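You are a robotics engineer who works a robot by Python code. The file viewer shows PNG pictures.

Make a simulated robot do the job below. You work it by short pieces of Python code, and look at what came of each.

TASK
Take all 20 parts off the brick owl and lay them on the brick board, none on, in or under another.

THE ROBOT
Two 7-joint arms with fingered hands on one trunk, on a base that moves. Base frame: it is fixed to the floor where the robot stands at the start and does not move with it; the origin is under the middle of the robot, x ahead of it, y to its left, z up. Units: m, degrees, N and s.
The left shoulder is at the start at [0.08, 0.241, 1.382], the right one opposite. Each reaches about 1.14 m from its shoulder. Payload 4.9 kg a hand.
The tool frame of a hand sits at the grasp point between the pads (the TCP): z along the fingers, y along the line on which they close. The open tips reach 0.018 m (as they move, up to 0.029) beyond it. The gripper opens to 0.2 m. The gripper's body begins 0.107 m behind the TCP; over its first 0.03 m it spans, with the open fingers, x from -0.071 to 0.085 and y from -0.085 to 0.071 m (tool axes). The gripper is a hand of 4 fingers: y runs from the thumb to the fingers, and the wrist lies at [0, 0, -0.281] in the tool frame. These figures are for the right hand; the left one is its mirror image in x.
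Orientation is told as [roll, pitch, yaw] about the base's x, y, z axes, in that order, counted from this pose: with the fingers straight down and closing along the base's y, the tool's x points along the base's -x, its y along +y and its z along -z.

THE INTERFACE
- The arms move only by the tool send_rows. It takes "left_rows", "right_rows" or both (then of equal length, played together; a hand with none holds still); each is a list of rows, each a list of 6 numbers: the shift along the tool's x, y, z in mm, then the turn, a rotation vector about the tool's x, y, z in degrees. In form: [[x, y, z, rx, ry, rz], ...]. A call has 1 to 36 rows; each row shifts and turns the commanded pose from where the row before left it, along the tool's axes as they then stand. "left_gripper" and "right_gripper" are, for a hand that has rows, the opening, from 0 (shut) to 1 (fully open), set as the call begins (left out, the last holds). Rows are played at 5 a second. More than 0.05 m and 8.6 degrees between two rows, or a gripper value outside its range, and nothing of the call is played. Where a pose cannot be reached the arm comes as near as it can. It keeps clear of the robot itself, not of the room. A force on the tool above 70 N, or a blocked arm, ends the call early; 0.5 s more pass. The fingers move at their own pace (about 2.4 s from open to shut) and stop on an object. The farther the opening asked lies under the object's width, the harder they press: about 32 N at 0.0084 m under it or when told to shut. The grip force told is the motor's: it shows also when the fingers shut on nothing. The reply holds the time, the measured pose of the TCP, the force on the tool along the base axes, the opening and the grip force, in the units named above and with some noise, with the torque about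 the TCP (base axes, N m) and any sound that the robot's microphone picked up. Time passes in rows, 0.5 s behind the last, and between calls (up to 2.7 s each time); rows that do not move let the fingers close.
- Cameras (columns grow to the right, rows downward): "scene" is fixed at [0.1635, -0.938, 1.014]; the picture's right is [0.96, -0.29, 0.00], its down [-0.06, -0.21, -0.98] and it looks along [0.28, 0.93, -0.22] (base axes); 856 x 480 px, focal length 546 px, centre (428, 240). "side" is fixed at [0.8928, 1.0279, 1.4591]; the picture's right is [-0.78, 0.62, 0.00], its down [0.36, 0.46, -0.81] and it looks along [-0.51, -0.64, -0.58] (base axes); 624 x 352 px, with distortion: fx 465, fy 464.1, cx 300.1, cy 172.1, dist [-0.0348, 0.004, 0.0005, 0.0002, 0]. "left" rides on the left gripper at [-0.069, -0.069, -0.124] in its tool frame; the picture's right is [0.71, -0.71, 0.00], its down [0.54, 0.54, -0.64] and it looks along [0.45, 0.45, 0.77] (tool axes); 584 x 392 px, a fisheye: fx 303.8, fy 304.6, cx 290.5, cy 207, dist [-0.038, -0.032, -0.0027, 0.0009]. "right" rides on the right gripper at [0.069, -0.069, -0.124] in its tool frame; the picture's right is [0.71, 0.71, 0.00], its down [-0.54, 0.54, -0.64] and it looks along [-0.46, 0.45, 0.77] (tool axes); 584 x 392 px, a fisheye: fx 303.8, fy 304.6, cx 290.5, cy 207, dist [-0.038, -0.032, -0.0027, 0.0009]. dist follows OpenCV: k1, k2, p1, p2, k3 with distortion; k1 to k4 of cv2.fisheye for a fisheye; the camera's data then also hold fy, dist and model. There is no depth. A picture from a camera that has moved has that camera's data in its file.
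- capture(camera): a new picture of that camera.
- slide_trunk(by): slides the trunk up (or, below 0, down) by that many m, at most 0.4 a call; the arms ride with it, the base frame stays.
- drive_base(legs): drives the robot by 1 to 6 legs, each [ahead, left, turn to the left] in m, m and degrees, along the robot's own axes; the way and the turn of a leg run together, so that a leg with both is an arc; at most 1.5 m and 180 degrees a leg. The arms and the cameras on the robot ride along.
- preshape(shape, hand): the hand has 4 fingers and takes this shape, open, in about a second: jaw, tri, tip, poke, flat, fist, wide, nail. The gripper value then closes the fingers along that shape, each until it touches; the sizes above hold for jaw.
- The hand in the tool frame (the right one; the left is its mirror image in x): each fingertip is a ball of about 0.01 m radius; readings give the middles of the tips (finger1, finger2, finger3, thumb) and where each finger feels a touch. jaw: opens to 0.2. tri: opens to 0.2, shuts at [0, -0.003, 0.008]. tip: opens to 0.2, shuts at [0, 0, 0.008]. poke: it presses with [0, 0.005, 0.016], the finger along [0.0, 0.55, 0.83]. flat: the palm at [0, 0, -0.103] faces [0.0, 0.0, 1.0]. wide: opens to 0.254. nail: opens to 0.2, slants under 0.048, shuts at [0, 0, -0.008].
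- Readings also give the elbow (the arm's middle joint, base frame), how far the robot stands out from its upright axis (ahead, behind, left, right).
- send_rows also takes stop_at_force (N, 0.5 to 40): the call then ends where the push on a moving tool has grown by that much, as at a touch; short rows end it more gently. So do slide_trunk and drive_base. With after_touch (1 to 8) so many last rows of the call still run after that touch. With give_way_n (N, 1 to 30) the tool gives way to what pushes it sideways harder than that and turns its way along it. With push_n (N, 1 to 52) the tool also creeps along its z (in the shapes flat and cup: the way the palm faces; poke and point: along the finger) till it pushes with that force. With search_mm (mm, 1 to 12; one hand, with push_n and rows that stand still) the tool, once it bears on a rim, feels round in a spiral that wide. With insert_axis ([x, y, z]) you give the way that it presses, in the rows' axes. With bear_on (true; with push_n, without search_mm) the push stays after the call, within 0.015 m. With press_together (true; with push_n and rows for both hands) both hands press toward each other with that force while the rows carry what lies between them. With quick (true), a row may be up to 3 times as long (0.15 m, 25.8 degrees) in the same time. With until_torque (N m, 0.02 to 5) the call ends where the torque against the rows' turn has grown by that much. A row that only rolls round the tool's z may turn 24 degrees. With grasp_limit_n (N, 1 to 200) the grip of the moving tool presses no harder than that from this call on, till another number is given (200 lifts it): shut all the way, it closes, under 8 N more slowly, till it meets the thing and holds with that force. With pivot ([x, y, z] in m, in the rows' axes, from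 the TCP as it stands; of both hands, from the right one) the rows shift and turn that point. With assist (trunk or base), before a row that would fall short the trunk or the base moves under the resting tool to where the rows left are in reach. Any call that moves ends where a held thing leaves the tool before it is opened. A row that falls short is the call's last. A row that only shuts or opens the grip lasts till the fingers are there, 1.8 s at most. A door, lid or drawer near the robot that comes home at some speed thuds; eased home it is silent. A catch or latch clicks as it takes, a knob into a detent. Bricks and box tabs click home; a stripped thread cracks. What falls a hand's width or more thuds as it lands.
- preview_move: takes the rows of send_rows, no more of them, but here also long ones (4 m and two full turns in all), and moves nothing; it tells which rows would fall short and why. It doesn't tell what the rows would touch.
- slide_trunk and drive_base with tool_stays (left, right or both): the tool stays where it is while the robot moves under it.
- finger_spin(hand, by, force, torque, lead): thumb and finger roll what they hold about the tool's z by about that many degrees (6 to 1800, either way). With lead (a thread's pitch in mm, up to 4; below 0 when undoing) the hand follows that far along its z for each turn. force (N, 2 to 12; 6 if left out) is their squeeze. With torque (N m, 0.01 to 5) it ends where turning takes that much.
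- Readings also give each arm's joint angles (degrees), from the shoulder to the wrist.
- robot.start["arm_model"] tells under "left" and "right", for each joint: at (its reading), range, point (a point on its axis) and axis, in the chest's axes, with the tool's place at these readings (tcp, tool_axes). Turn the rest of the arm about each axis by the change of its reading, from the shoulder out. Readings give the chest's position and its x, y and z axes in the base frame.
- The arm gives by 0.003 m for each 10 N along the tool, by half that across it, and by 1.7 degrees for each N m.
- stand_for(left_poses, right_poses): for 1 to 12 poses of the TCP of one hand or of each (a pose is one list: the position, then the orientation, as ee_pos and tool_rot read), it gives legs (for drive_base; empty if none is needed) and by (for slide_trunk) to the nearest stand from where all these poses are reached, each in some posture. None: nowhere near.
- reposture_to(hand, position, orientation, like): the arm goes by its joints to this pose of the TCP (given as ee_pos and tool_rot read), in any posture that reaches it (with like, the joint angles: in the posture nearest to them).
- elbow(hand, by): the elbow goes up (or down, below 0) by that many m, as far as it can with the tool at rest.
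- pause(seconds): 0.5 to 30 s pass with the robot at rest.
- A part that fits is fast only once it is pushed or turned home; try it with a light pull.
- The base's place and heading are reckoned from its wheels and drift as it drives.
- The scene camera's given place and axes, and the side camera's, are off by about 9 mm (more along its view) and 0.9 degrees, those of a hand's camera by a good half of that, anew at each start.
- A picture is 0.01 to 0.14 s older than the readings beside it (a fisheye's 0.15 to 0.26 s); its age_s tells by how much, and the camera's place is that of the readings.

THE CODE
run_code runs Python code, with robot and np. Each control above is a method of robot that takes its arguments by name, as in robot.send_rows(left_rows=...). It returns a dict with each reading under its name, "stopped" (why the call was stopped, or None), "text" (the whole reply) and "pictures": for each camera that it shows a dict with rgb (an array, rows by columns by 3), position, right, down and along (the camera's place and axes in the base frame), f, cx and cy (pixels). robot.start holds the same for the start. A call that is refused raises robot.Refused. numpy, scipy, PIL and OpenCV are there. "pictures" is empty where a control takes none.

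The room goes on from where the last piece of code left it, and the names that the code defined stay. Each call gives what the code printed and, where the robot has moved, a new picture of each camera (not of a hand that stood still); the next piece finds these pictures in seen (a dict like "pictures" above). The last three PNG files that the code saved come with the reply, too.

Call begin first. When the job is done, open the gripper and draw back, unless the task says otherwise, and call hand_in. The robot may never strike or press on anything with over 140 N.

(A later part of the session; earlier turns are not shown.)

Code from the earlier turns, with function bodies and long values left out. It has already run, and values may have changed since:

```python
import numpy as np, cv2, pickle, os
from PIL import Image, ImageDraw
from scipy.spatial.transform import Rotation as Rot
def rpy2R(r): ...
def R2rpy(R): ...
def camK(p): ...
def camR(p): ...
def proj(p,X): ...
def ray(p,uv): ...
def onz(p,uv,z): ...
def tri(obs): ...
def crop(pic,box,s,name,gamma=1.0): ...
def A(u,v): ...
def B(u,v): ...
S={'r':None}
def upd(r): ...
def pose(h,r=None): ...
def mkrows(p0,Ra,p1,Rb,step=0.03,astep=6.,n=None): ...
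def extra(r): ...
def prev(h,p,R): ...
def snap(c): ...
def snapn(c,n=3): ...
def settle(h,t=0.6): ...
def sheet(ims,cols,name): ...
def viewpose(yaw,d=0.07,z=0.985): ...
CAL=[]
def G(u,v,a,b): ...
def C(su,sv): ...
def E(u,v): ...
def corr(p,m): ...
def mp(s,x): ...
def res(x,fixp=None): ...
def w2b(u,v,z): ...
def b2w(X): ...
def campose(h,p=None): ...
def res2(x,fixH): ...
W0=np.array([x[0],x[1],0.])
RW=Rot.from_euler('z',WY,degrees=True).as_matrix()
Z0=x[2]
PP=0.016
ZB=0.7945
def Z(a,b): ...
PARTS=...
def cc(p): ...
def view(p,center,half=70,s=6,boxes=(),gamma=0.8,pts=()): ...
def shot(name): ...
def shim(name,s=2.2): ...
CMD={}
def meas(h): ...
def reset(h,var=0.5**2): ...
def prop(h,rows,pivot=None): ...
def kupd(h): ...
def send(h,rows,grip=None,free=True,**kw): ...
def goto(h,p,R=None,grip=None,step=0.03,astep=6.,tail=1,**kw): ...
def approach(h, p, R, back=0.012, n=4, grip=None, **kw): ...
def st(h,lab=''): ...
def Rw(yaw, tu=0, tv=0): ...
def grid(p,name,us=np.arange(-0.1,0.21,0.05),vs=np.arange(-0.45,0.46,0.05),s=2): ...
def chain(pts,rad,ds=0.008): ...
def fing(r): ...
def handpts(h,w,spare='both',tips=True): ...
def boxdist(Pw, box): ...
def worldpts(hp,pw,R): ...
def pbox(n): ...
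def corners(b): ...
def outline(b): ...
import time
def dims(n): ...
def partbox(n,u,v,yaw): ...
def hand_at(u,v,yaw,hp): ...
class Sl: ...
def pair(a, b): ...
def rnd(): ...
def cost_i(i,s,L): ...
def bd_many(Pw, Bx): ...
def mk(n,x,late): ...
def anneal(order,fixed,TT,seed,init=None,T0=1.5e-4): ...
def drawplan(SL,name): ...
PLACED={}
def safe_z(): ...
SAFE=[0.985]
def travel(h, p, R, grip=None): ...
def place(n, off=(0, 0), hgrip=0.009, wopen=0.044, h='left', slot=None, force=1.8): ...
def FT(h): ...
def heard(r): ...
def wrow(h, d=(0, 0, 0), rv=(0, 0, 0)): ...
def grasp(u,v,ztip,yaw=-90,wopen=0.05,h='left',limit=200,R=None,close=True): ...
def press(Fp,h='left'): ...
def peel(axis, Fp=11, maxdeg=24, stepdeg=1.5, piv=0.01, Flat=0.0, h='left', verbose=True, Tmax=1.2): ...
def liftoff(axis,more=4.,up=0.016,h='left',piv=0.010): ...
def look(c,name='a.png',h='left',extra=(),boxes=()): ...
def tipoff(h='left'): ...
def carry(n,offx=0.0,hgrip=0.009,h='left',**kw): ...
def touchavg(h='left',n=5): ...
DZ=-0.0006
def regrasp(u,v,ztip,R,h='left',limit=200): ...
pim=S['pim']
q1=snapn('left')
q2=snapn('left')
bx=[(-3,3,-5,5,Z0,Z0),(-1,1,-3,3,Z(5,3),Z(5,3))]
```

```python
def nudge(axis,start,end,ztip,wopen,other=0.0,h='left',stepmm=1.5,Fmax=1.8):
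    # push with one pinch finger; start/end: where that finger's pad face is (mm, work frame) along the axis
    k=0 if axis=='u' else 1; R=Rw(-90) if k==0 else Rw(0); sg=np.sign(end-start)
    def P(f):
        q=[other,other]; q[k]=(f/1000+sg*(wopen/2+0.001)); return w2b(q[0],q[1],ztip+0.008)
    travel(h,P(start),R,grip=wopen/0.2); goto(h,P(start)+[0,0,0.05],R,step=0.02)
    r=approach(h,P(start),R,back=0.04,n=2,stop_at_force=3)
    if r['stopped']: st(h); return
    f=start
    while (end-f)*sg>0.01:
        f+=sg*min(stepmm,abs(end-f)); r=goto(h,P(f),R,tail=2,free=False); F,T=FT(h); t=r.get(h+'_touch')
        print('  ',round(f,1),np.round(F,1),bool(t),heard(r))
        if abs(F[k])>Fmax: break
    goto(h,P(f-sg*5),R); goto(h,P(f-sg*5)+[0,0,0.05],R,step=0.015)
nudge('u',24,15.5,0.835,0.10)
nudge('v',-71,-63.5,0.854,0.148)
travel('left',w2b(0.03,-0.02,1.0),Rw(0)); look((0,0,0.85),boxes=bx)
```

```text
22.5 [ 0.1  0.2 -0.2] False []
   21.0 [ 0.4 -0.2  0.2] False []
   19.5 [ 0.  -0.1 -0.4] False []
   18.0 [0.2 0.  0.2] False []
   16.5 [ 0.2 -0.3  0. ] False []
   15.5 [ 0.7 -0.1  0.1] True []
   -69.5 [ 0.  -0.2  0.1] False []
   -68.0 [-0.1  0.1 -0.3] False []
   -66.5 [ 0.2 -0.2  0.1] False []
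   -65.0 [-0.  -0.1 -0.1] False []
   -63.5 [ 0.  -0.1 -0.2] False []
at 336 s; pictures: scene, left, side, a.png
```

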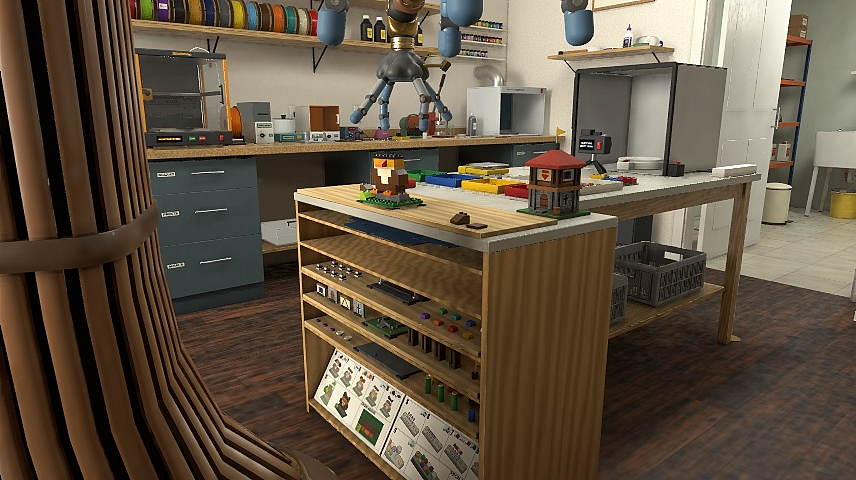

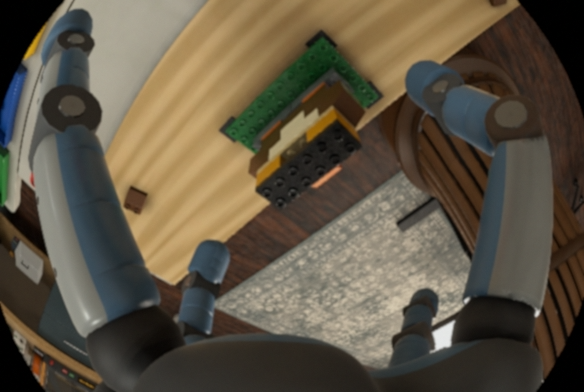

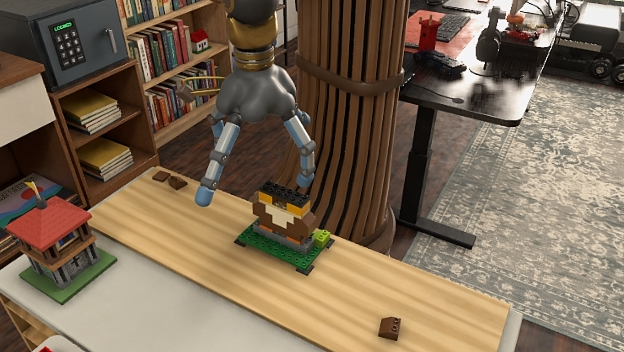

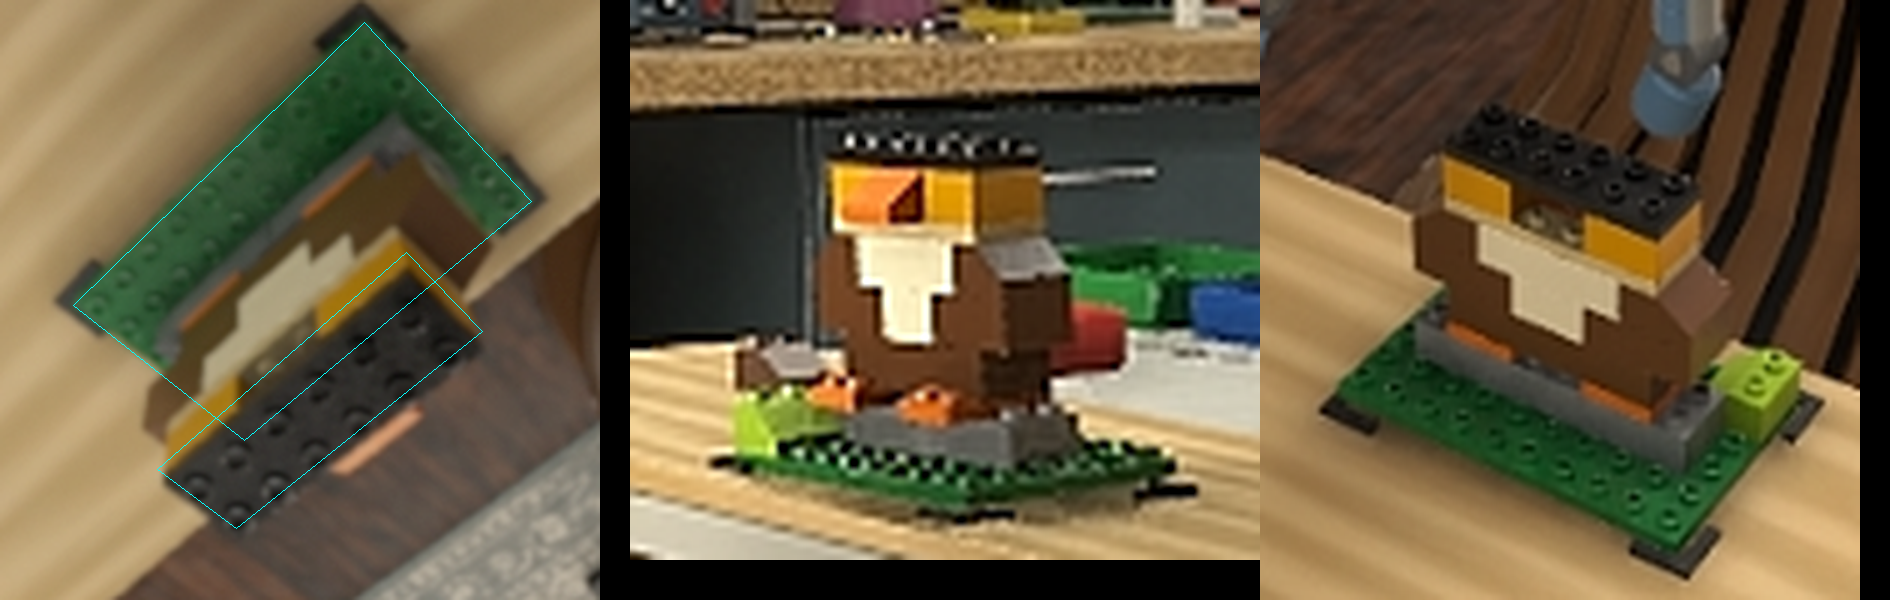

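```python
lib8=r'''
SLOPE={'earR':('v',1),'earL':('v',-1),'wingR':('v',-1),'wingL':('v',1),'beak':('u',-1),'lime':('v',-1)}
def faces_of(b,slope=None):
    u0,u1,v0,v1,z0,z1=b; u0*=PP;u1*=PP;v0*=PP;v1*=PP
    ax='v' if slope is None else slope[0]; a0,a1,c0,c1=(v0,v1,u0,u1) if ax=='v' else (u0,u1,v0,v1)
    if slope is None: pr=[(a0,z0),(a1,z0),(a1,z1),(a0,z1)]
    elif slope[1]>0: pr=[(a0,z0),(a1,z0),(a1,z0+.004),((a0+a1)/2,z1),(a0,z1)]
    else: pr=[(a0,z0),(a1,z0),(a1,z1),((a0+a1)/2,z1),(a0,z0+.004)]
    P=lambda a,c,z:(c,a,z) if ax=='v' else (a,c,z)
    F=[[P(a,c,z) for a,z in pr] for c in (c0,c1)]
    for i in range(len(pr)):
        (a,z),(b2,z2)=pr[i],pr[(i+1)%len(pr)]; F.append([P(a,c0,z),P(b2,c0,z2),P(b2,c1,z2),P(a,c1,z)])
    cen=np.mean(np.array(F[0]+F[1]),0); o=[]
    for f in F:
        f=np.array(f); n=np.cross(f[1]-f[0],f[2]-f[1]); n/=np.linalg.norm(n)
        if n@(f.mean(0)-cen)<0: n=-n
        o.append((np.vstack([f[i]+(f[(i+1)%len(f)]-f[i])*t for i in range(len(f)) for t in np.linspace(0,1,max(2,int(np.linalg.norm(f[(i+1)%len(f)]-f[i])/0.012)),endpoint=False)]),n))
    return cen,o
def owlfit(pics,names,x0=None,dofs=(0,1,2,3,4,5),wopen=None,it=8,show=None):
    solids=[((-3,3,-5,5,ZB,Z0),None)]+[(PARTS[n],SLOPE.get(n)) for n in names]
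    SO=[(b[4],)+faces_of(b,s) for b,s in solids]; C=np.array([0,0,ZB]); SS=3
    stops=[faces_of((su*2,su*3.38,sv*4,sv*5.38,ZB,ZB+.002)[:6]) for su in(1,-1) for sv in(1,-1)]
    board=faces_of((-.07/PP,.16/PP,-.2/PP,.2/PP,ZB-.001,ZB))
    x=np.zeros(6) if x0 is None else np.array(x0,float); ctx=[]
    for p in pics:
        q=cc(p); uv=proj(q,[w2b(a,b,z) for a in(-.06,.06) for b in(-.09,.09) for z in (ZB,max(s[0][5] for s in solids))])
        hh_,ww=p['rgb'].shape[:2]; a0,b0=np.maximum(uv.min(0)-6,0).astype(int); a1,b1=np.minimum(uv.max(0)+6,[ww,min(hh_,335)]).astype(int)
        m=np.ones((b1-b0,a1-a0),np.uint8)
        if 'hand' in p:
            tp,tR=campose(p['hand'],p); hp=handpts(p['hand'],p.get('w',0.1)); hp=hp[hp[:,2]>-0.105]; X=tp+hp[:,:3]@tR.T; dd=np.linalg.norm(X-q['position'],axis=1)
            for (a,b),r,d,al in zip(proj(q,X),hp[:,3],dd,(X-q['position'])@q['along']):
                if al>0.01: cv2.circle(m,(int(a-a0),int(b-b0)),int((r+.006)/d*p['f']*1.1),0,-1)
        ctx.append((q,a0,b0,p['rgb'][b0:b1,a0:a1].astype(np.float32),m>0))
    def labels(x,c):
        q,a0,b0,I,m=c; Rm=Rot.from_rotvec(x[3:],degrees=True).as_matrix(); cw=b2w(q['position']); L=np.zeros((I.shape[0]*SS,I.shape[1]*SS),np.uint8)
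        def draw(f,k): cv2.fillPoly(L,[np.round(((proj(q,W0+f@RW.T)-[a0,b0]+.5)*SS-.5)*16).astype(np.int32)],int(k),shift=4)
        for f,n in board[1]:
            if n[2]>.9: draw(f,1)
        for s in stops:
            for f,n in s[1]:
                if n[2]>.9: draw(f,2)
        for i in sorted(range(len(SO)),key=lambda i:(round(SO[i][0],4),-np.linalg.norm(SO[i][1]-cw))):
            for j,(f,n) in enumerate(SO[i][2]):
                g=(f-C)@Rm.T+C+x[:3]/1000
                if (Rm@n)@(cw-g[0])>0: draw(g,3+i*7+j)
        return L
    def img(L,col,I): return cv2.GaussianBlur(cv2.resize(col[L],(I.shape[1],I.shape[0]),interpolation=cv2.INTER_AREA),(0,0),sig)
    for k in range(it):
        sig=2.5 if k<it//2-1 else 1.2; A=[];b=[]; outs=[]
        for c in ctx:
            I,m=c[3],c[4]; L=labels(x,c); l=L[SS//2::SS,SS//2::SS]; col=np.zeros((256,3),np.float32)
            er=(cv2.erode(l,np.ones((3,3)))==cv2.dilate(l,np.ones((3,3))))
            for f in np.unique(L):
                s=(l==f)&m; s2=s&er
                col[f]=np.median(I[s2],0) if s2.sum()>4 else (np.median(I[s],0) if s.any() else 80)
            Ib=cv2.GaussianBlur(I,(0,0),2.2) if sig>2 else I
            J0=img(L,col,I); r=(Ib-J0)[m]; w=1/np.sqrt(1+(np.linalg.norm(r,axis=1)/30)**2); Js=[]
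            for d in dofs:
                e=np.zeros(6); e[d]=0.5 if d<3 else 0.4
                Js.append((((img(labels(x+e,c),col,I)-img(labels(x-e,c),col,I))/(2*e[d]))[m]*w[:,None]).ravel())
            A.append(np.array(Js).T); b.append((r*w[:,None]).ravel()); outs.append((I,J0*np.where(m,1,0.3)[...,None]))
        dx=np.linalg.lstsq(np.vstack(A).astype(float),np.concatenate(b).astype(float),rcond=None)[0]; x[list(dofs)]+=np.clip(dx*1.2,-3,3)
    if show: sheet([Image.fromarray(np.clip(z,0,255).astype(np.uint8)).resize((z.shape[1]*3,z.shape[0]*3),Image.LANCZOS) for o in outs for z in o],2,show)
    return x
def remaining(): return [n for n in PARTS if n not in PLACED and n not in HELD]
HELD=set()
'''
open('lib8.py','w').write(lib8); exec(lib8)
t0=time.time()
q1['w']=q2['w']=0.12
print(np.round(owlfit([q1,q2],remaining(),it=10,show='a.png'),2),time.time()-t0)
for k in (0,1,3,4): CAL[k]['w']=0.2
print(np.round(owlfit([CAL[k] for k in (0,1,3,4)],list(PARTS),it=6),2))
```

```text
[ 0.79 -2.08  1.32 -2.27 -2.03 -0.06] 10.377524614334106
[ 0.01 -0.76  0.22 -0.58  0.28 -0.22]
at 336 s; pictures: a.png
```

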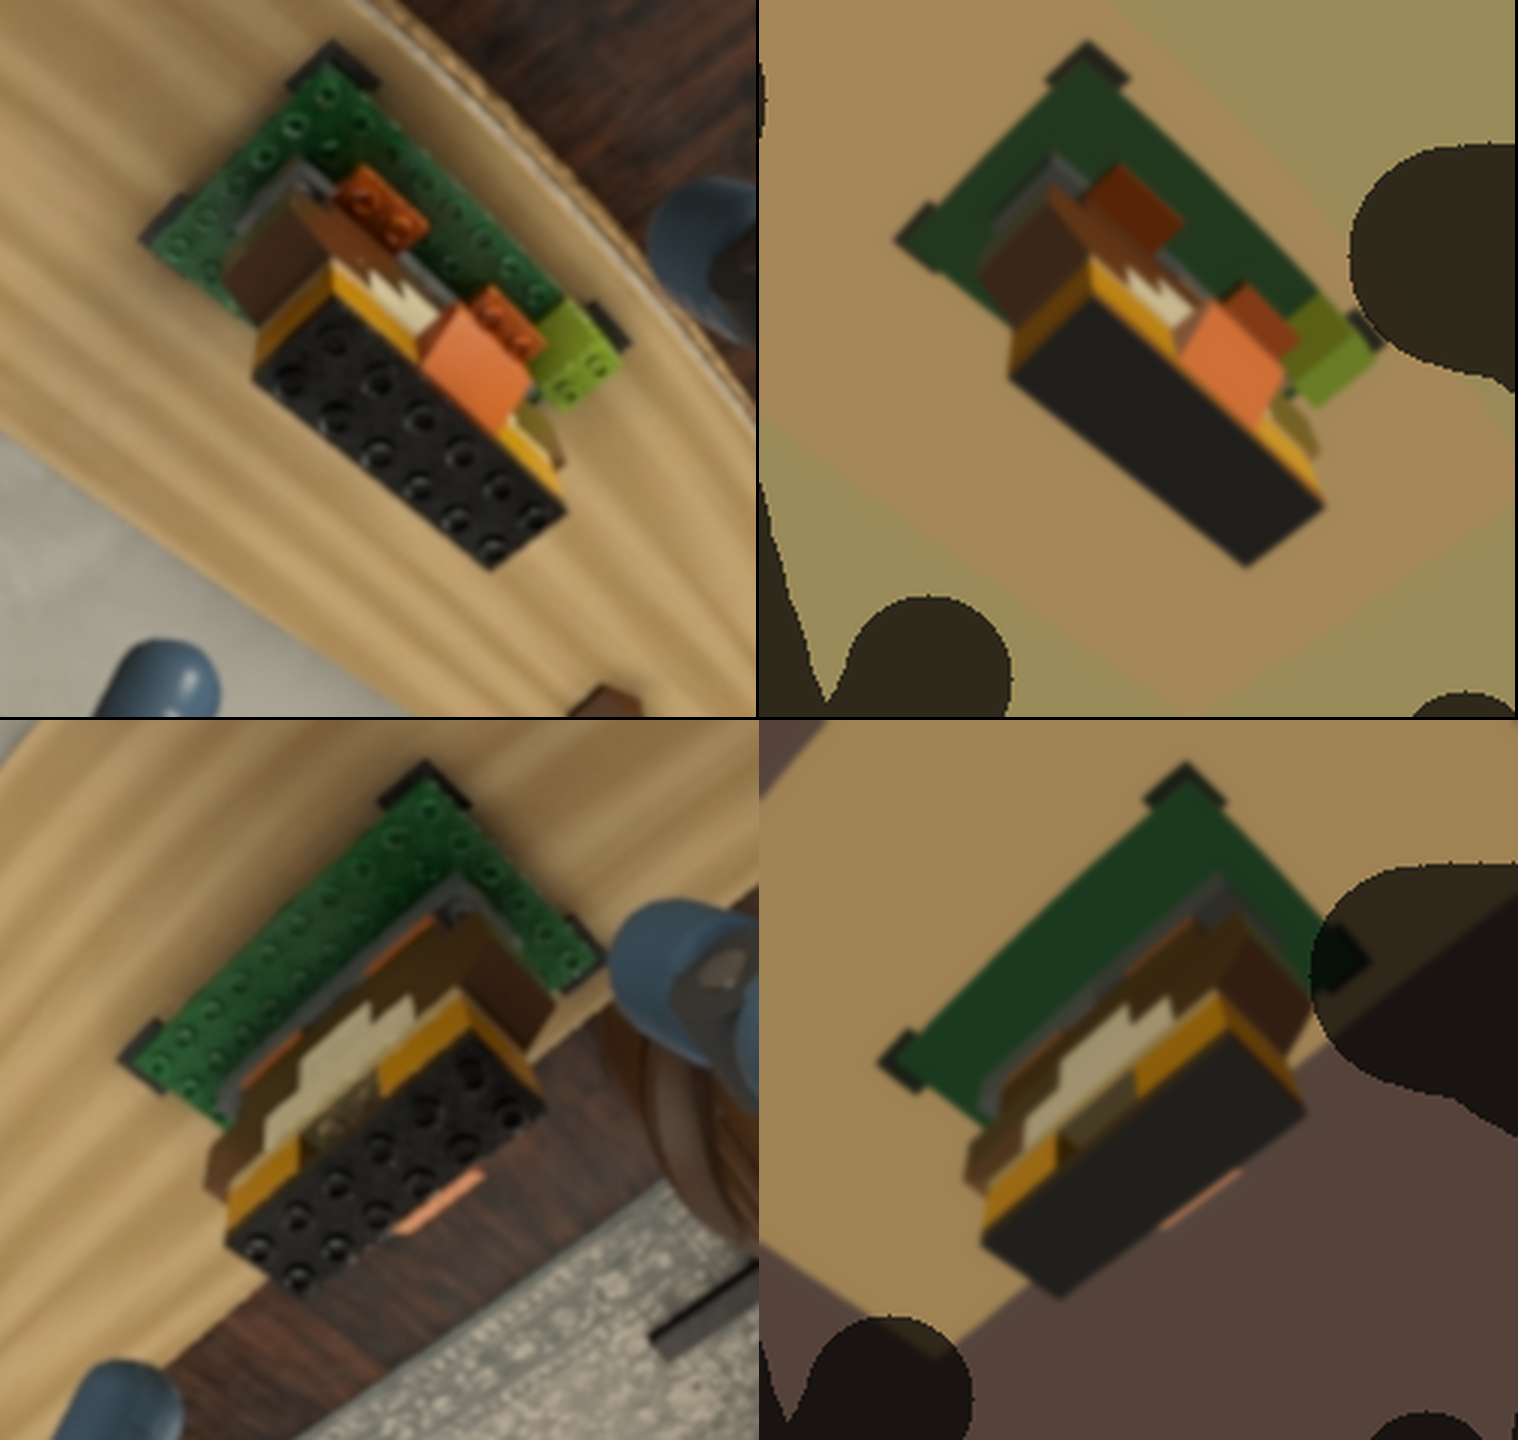

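```python
nudge('u',19,12,0.835,0.10,stepmm=1.0,Fmax=1.7)
nudge('v',-67,-59.5,0.854,0.148,stepmm=1.0,Fmax=1.9)
def survey(name='b.png',z=None):
    z=z or safe_z()+0.02
    travel('left',w2b(-0.02,-0.03,z),Rw(-90),grip=0.7); settle('left'); q1=snapn('left',2); q1['w']=0.14
    x=owlfit([q1],remaining(),it=8,show=name); print('owl',np.round(x,2)); return x
survey(); look((0,0,0.85),boxes=bx)
```

```text
18.0 [-0.1 -0.1 -0.4] False []
   17.0 [ 0.2  0.  -0. ] False []
   16.0 [ 0.   0.3 -0.5] False []
   15.0 [ 0.1 -0.3  0.1] True []
   14.0 [ 1.  -0.2 -0.1] True []
   13.0 [1.9 0.3 0. ] True []
   -66.0 [ 0.   0.  -0.2] False []
   -65.0 [0.2 0.3 0. ] False []
   -64.0 [-0.2 -0.3 -0.1] False []
   -63.0 [-0.7 -0.1 -0.1] True []
   -62.0 [-0.3 -0.6 -0.1] True []
   -61.0 [-0.2 -1.6  0.3] True []
   -60.0 [-0.2 -3.1  0.2] True []
owl [-2.23  0.47 -2.48 -1.43  1.02 -0.49]
at 372 s; pictures: scene, left, side, b.png, a.png
```

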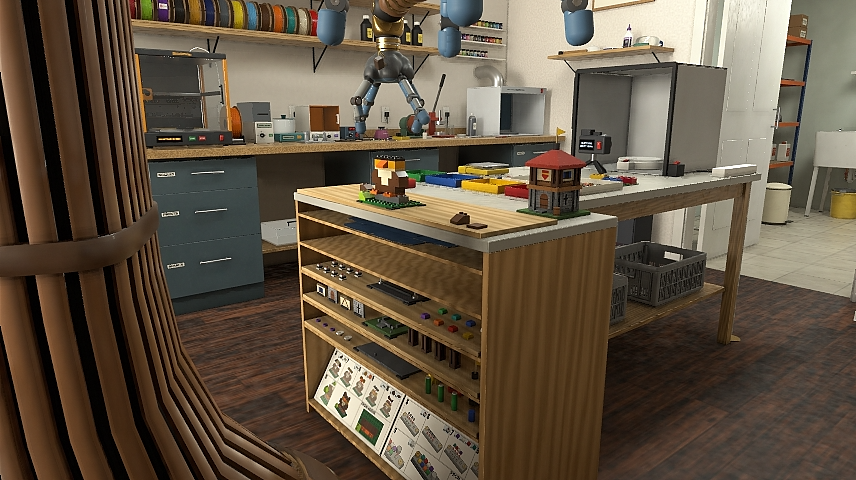

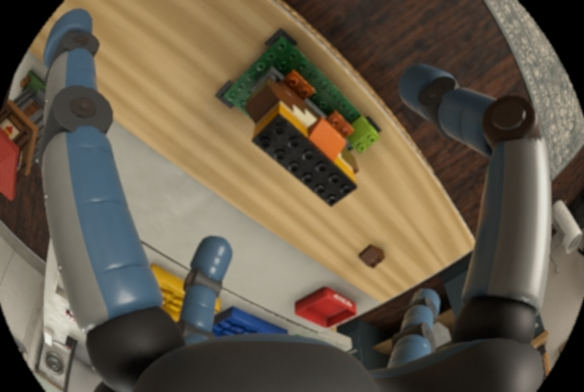

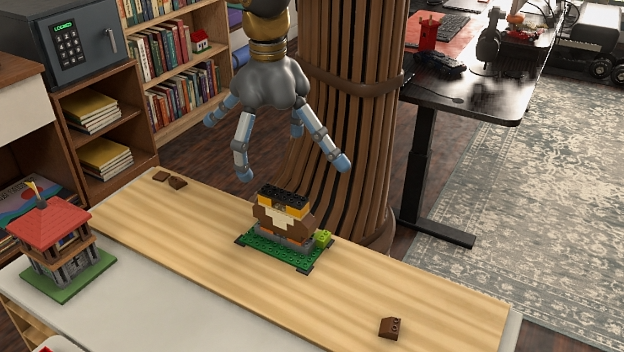

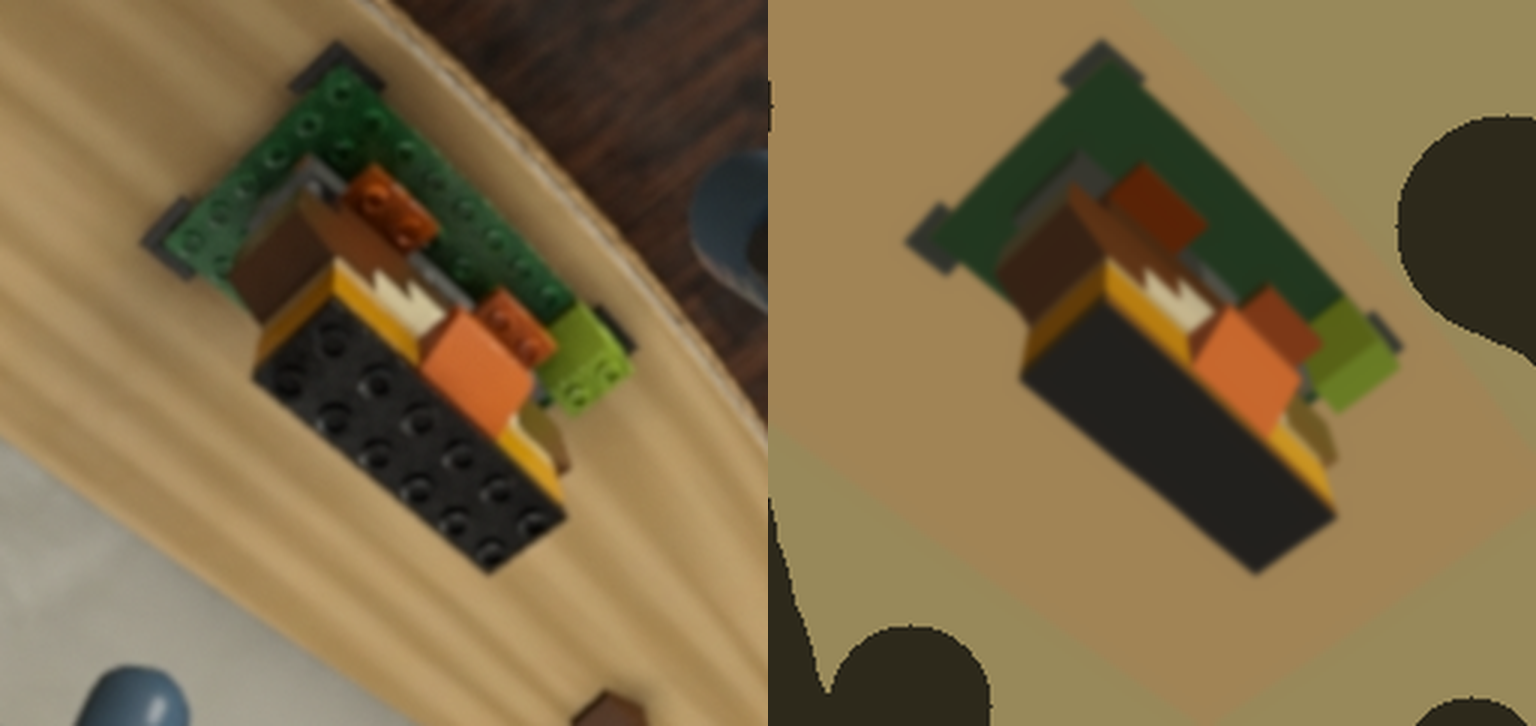

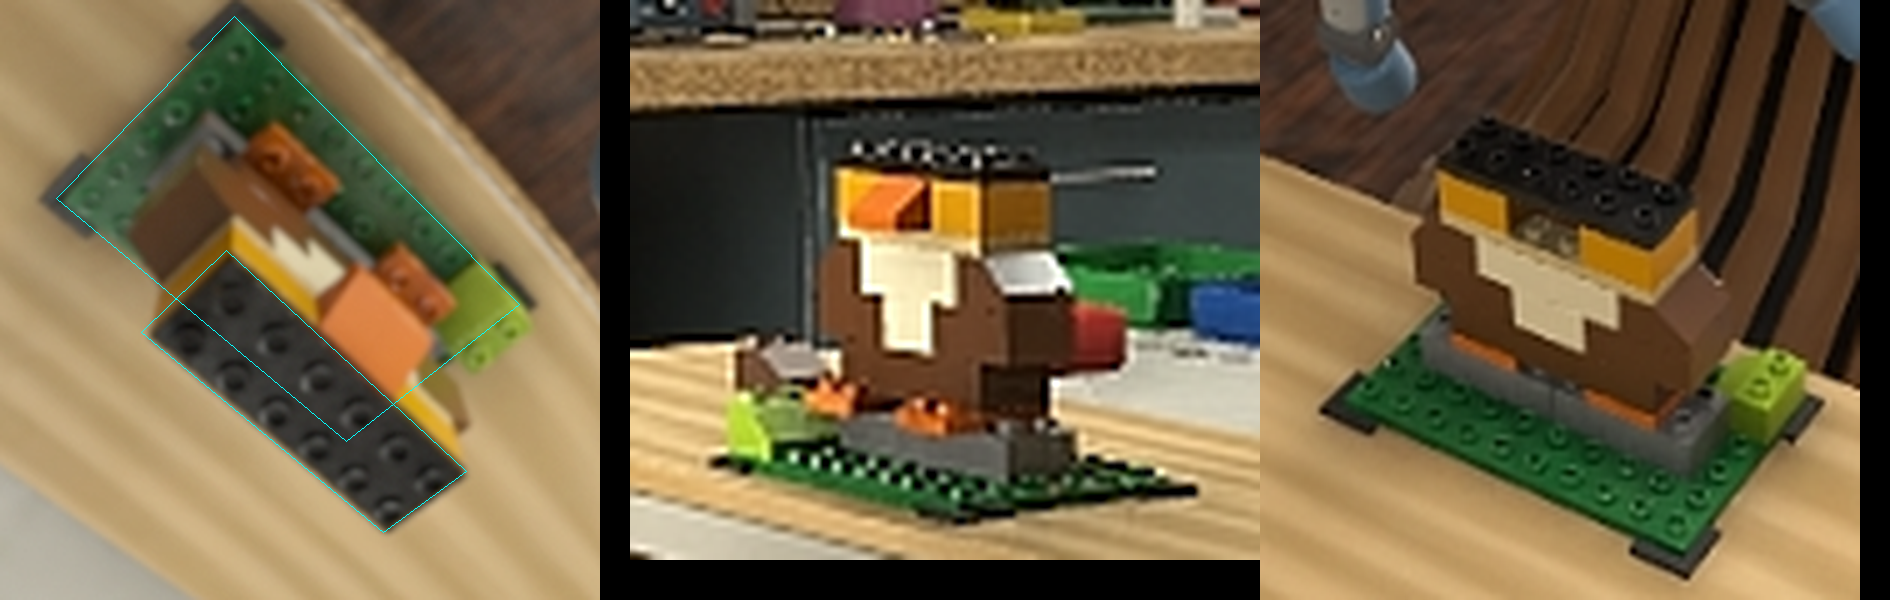

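```python
def grasp(u,v,ztip,yaw=-90,wopen=0.05,h='left',limit=200,R=None,close=True):
    R=Rw(yaw) if R is None else R; p=w2b(u,v,ztip+DZ)-R[:,2]*0.0072
    travel(h,p,R,grip=wopen/0.2)
    goto(h,p+[0,0,0.04],R,step=0.02)
    for d in (0.02,0.012,0.008,0.005,0.002,0):
        r=goto(h,p+[0,0,d],R,step=0.008,stop_at_force=3)
        if r['stopped']: st(h,'touched on the way'); return False
    st(h,'at')
    if close:
        send(h,[[0]*6]*3,grip=0.0,grasp_limit_n=limit,free=False); st(h,'shut')
    return True
SAFE[0]=0.965
if grasp(-0.0005,0.001,Z(5,2)+0.0040,R=Rw(-90,0,4),wopen=0.056):
    print(touchavg(n=3))
look((0,0,0.9))
```

```text
at t=379.1 cmd=[  0.1   1.  918.8] W=[  0.9   1.2 919.2] rpy=[ -4.1  -0.4 -90.1] F=[ 0.2  0.5 -0.2] T=[-0.04 -0.01  0.01] w=54.1 g=0.1 touch=None
shut t=381.2 cmd=[  0.1   1.  918.8] W=[  1.    1.1 918.8] rpy=[ -4.1  -0.4 -90. ] F=[-0.1 -0.1  0.2] T=[0.04 0.02 0.01] w=26.4 g=31.6 touch=[None, [-0.8, 16.9, 8.0], None, [-0.8, -15.7, 9.2]]
(array([ -1.3,  16.7,   8.2,   0. , -15.9,   9.3]), array([ -0.8,  22.6,   7.9,  -0.4, -21. ,   8.4]))
at 383 s; pictures: scene, left, side, a.png
```

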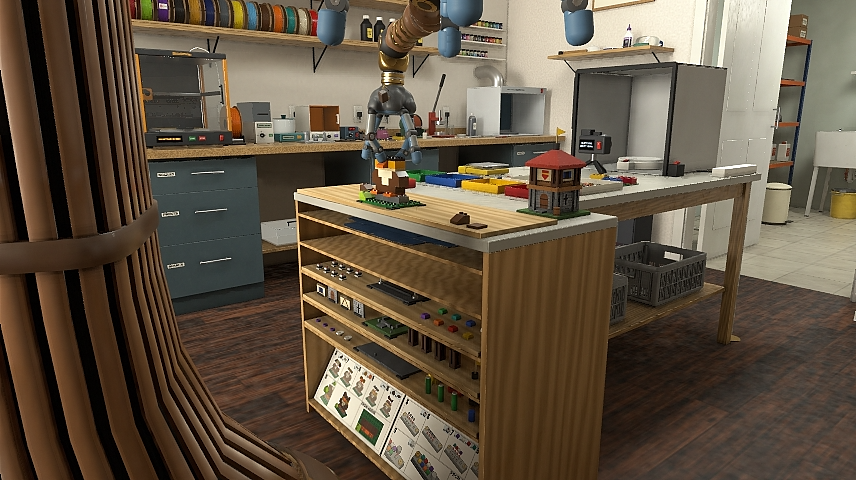

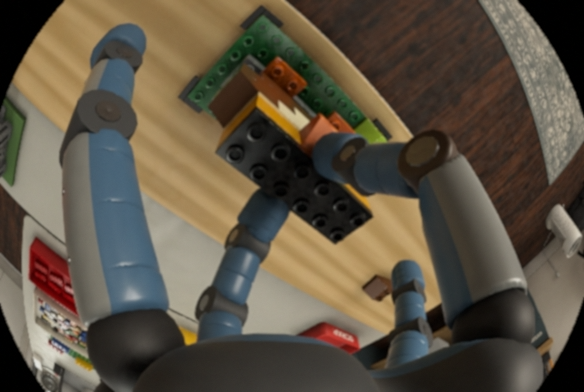

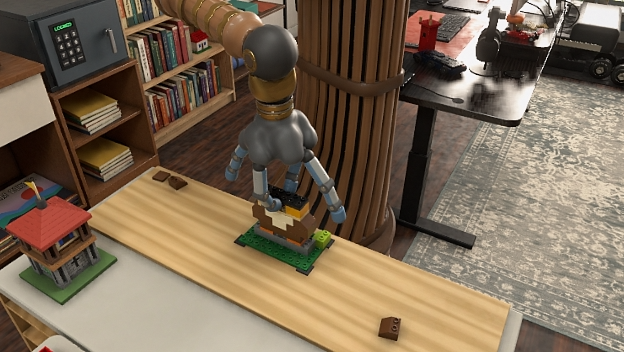

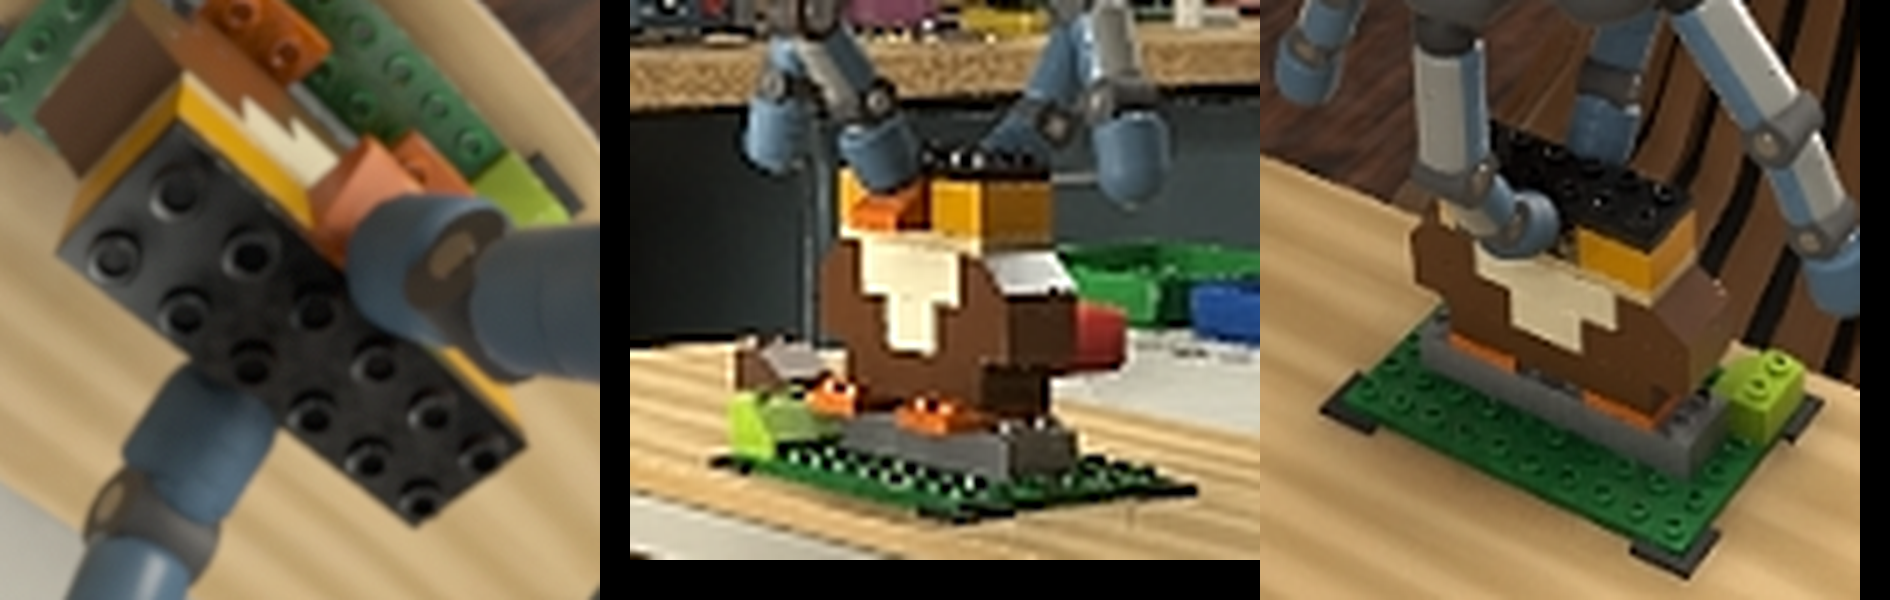

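```python
press(9); ok,a=peel((0,-1,0),Fp=10,Flat=2.5,maxdeg=22)
look((0,0,0.9))
```

```text
pressed t=385.6 cmd=[  0.1   1.  913.3] W=[ -0.2   1.  917.8] rpy=[ -4.2   0.  -90. ] F=[ 0.2 -1.4 10.5] T=[ 0.01  0.19 -0.02] w=26.6 g=31.9 touch=[None, [0.0, 16.7, 7.7], None, [-0.5, -17.2, 10.9]]
  a=1.5 F=[-2.2 -0.8 11.4] T=0.42 w=26.6 W=[  0.1   0.9 918.3] t2=[ 0.1 17.   7.9] th=[  0.3 -18.3  12.2] [] 
  a=3.0 F=[-2.6 -1.   9.5] T=0.56 w=26.6 W=[ -0.8   0.8 918.3] t2=[-0.3 17.   8.1] th=[ -0.1 -19.5  12.5] [] 
  a=4.5 F=[-2.5 -1.   9.5] T=0.63 w=26.6 W=[ -1.3   0.8 918. ] t2=[ 0.4 16.9  8. ] th=[  0.  -18.9  14.1] [] 
  a=6.0 F=[-4.4 -2.4 11.9] T=0.58 w=26.6 W=[ -2.8   0.4 918.9] t2=[-0.3 16.4  8. ] th=[ -0.4 -18.7  12.8] ['heard: pop']
at 389 s; pictures: scene, left, side, a.png
```

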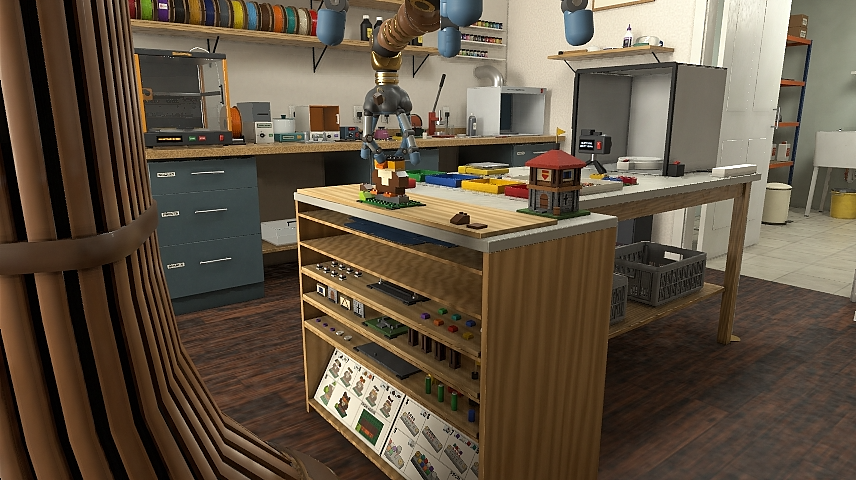

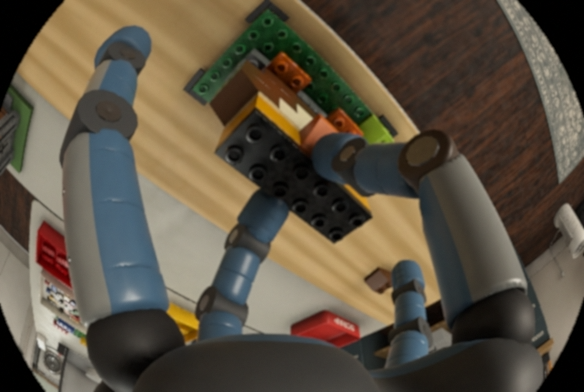

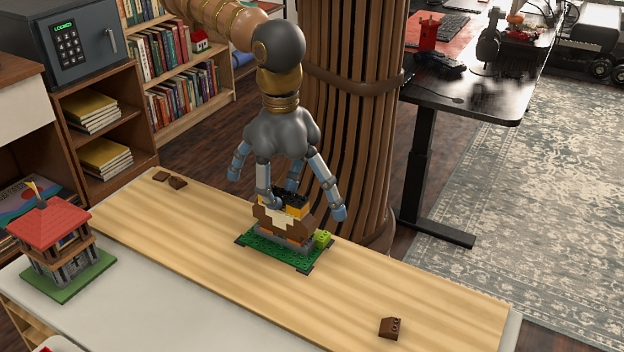

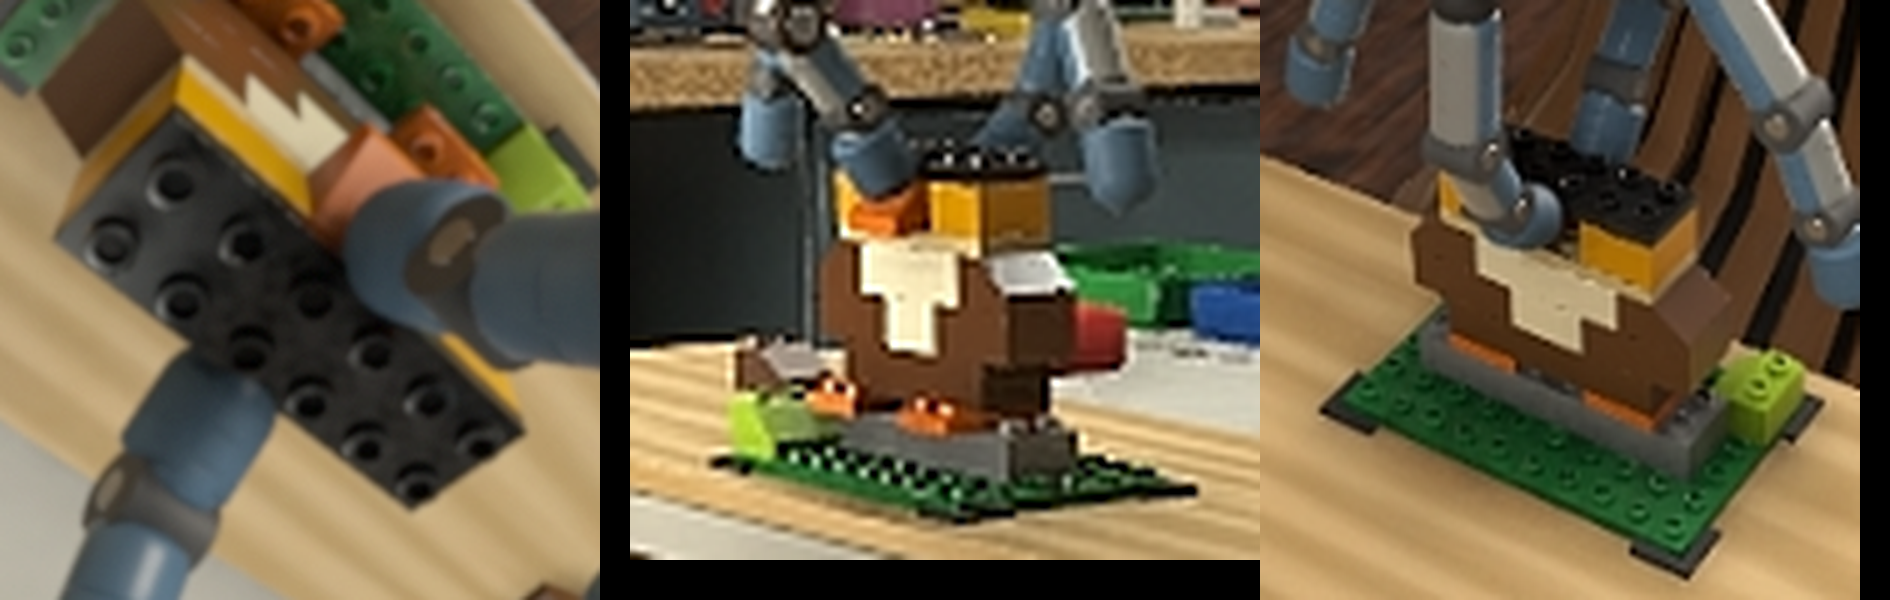

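```python
def liftoff(axis,more=3.,up=16,h='left',piv=0.010,thr=-0.75):
    ax=np.array(axis,float); lean=np.cross(ax,[0,0,1]); M=CMD[h]['R'].T@RW; pv=M@(lean*piv)+np.array([0,0,0.008])
    if more: send(h,[wrow(h,(0,0,0.5),ax*more/3)]*3+[[0]*6]*2,free=False,pivot=[float(x) for x in pv])
    o=[]; tot=0; zfree=0; ok=True
    while tot<up:
        F,T=FT(h); s=1.5 if F[2]>3 else (1.0 if zfree<5 else 2.5)
        r=send(h,[wrow(h,(float(np.clip(F[0]*0.08,-.4,.4)),float(np.clip(F[1]*0.08,-.4,.4)),s))]+[[0]*6]*4,free=False); tot+=s; f=FT(h)[0][2]
        if f<thr: settle(h,1.0); f=FT(h)[0][2]
        o.append(round(float(f),1))
        if f<0.7: zfree+=s
        if heard(r): print(heard(r))
        if f<thr or r['stopped']: ok=False; break
        if zfree>=10: break
    print('  lift Fz',o); st(h,'lifted' if ok else 'STUCK'); return ok
liftoff((0,-1,0),up=22); look((0,0,0.9))
```

```text
EXTRA: ['heard: pop, pop']
  EXTRA: ['heard: pop']
['heard: pop']
  lift Fz [6.4, 1.6, 1.2, -0.9]
STUCK t=395.4 cmd=[ -2.2   0.8 921.6] W=[ -3.    0.2 919.2] rpy=[  4.1   0.  -89.9] F=[-2.4  0.9 -0.9] T=[ 0.    0.35 -0.04] w=26.4 g=32.3 touch=[None, [0.4, 17.2, 8.7], None, [0.0, -17.5, 11.0]]
at 396 s; pictures: scene, left, side, a.png
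```

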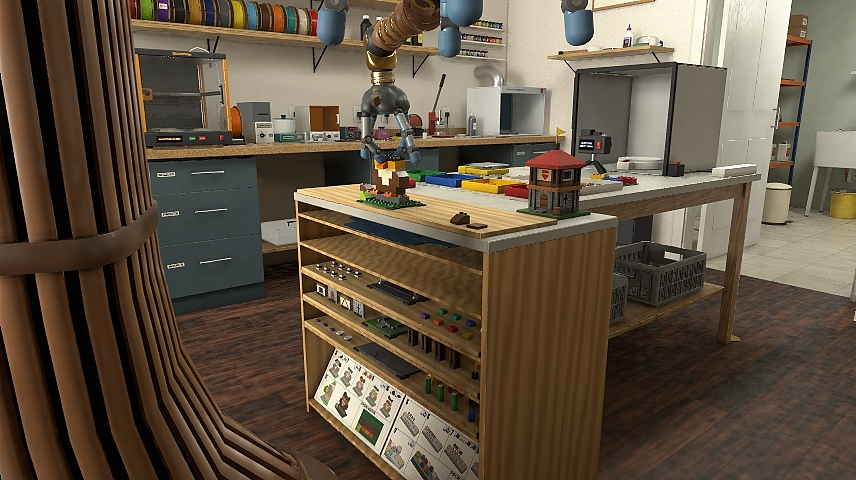

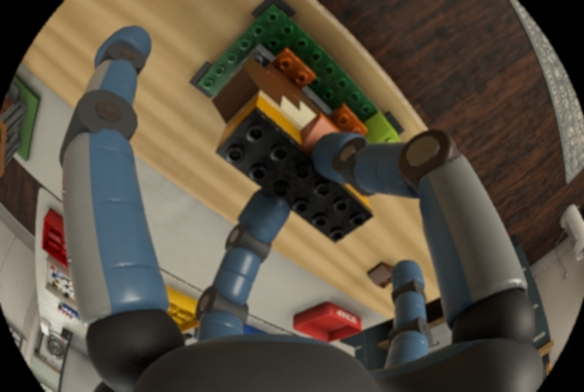

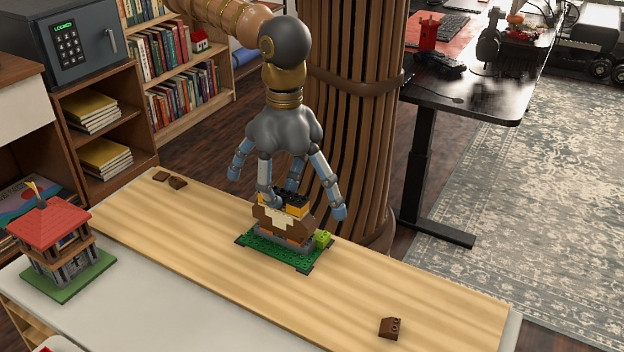

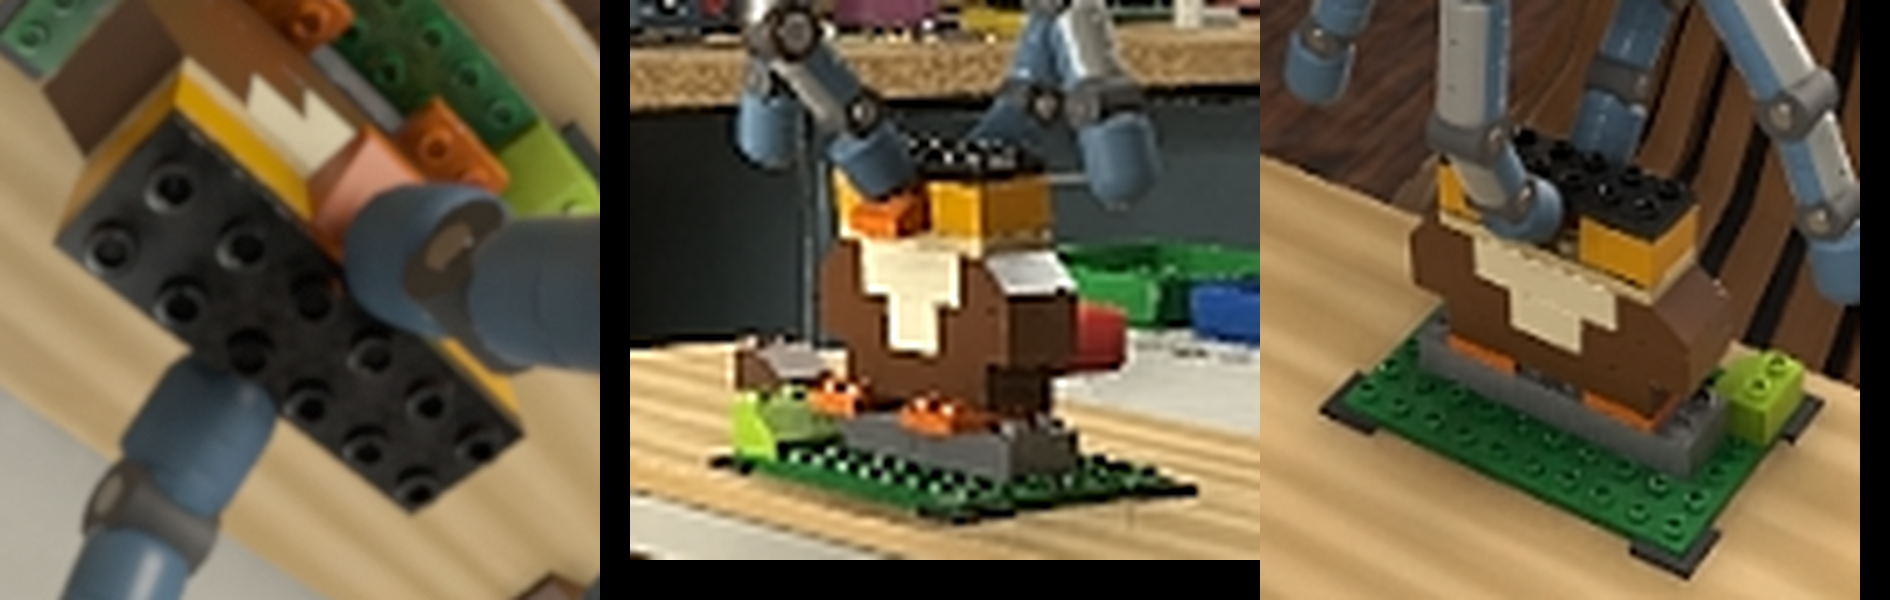

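```python
s1=snapn('side',6); s2=snapn('scene',6); q=snapn('left',4)
sheet([crop(s1,(248,180,318,235),12,None,0.8),crop(s2,(365,145,415,185),17,None,0.8)],2,'a.png')
crop(q,(200,60,400,260),5,'b.png',0.7)
```

```text
at 396 s; pictures: a.png, b.png
```

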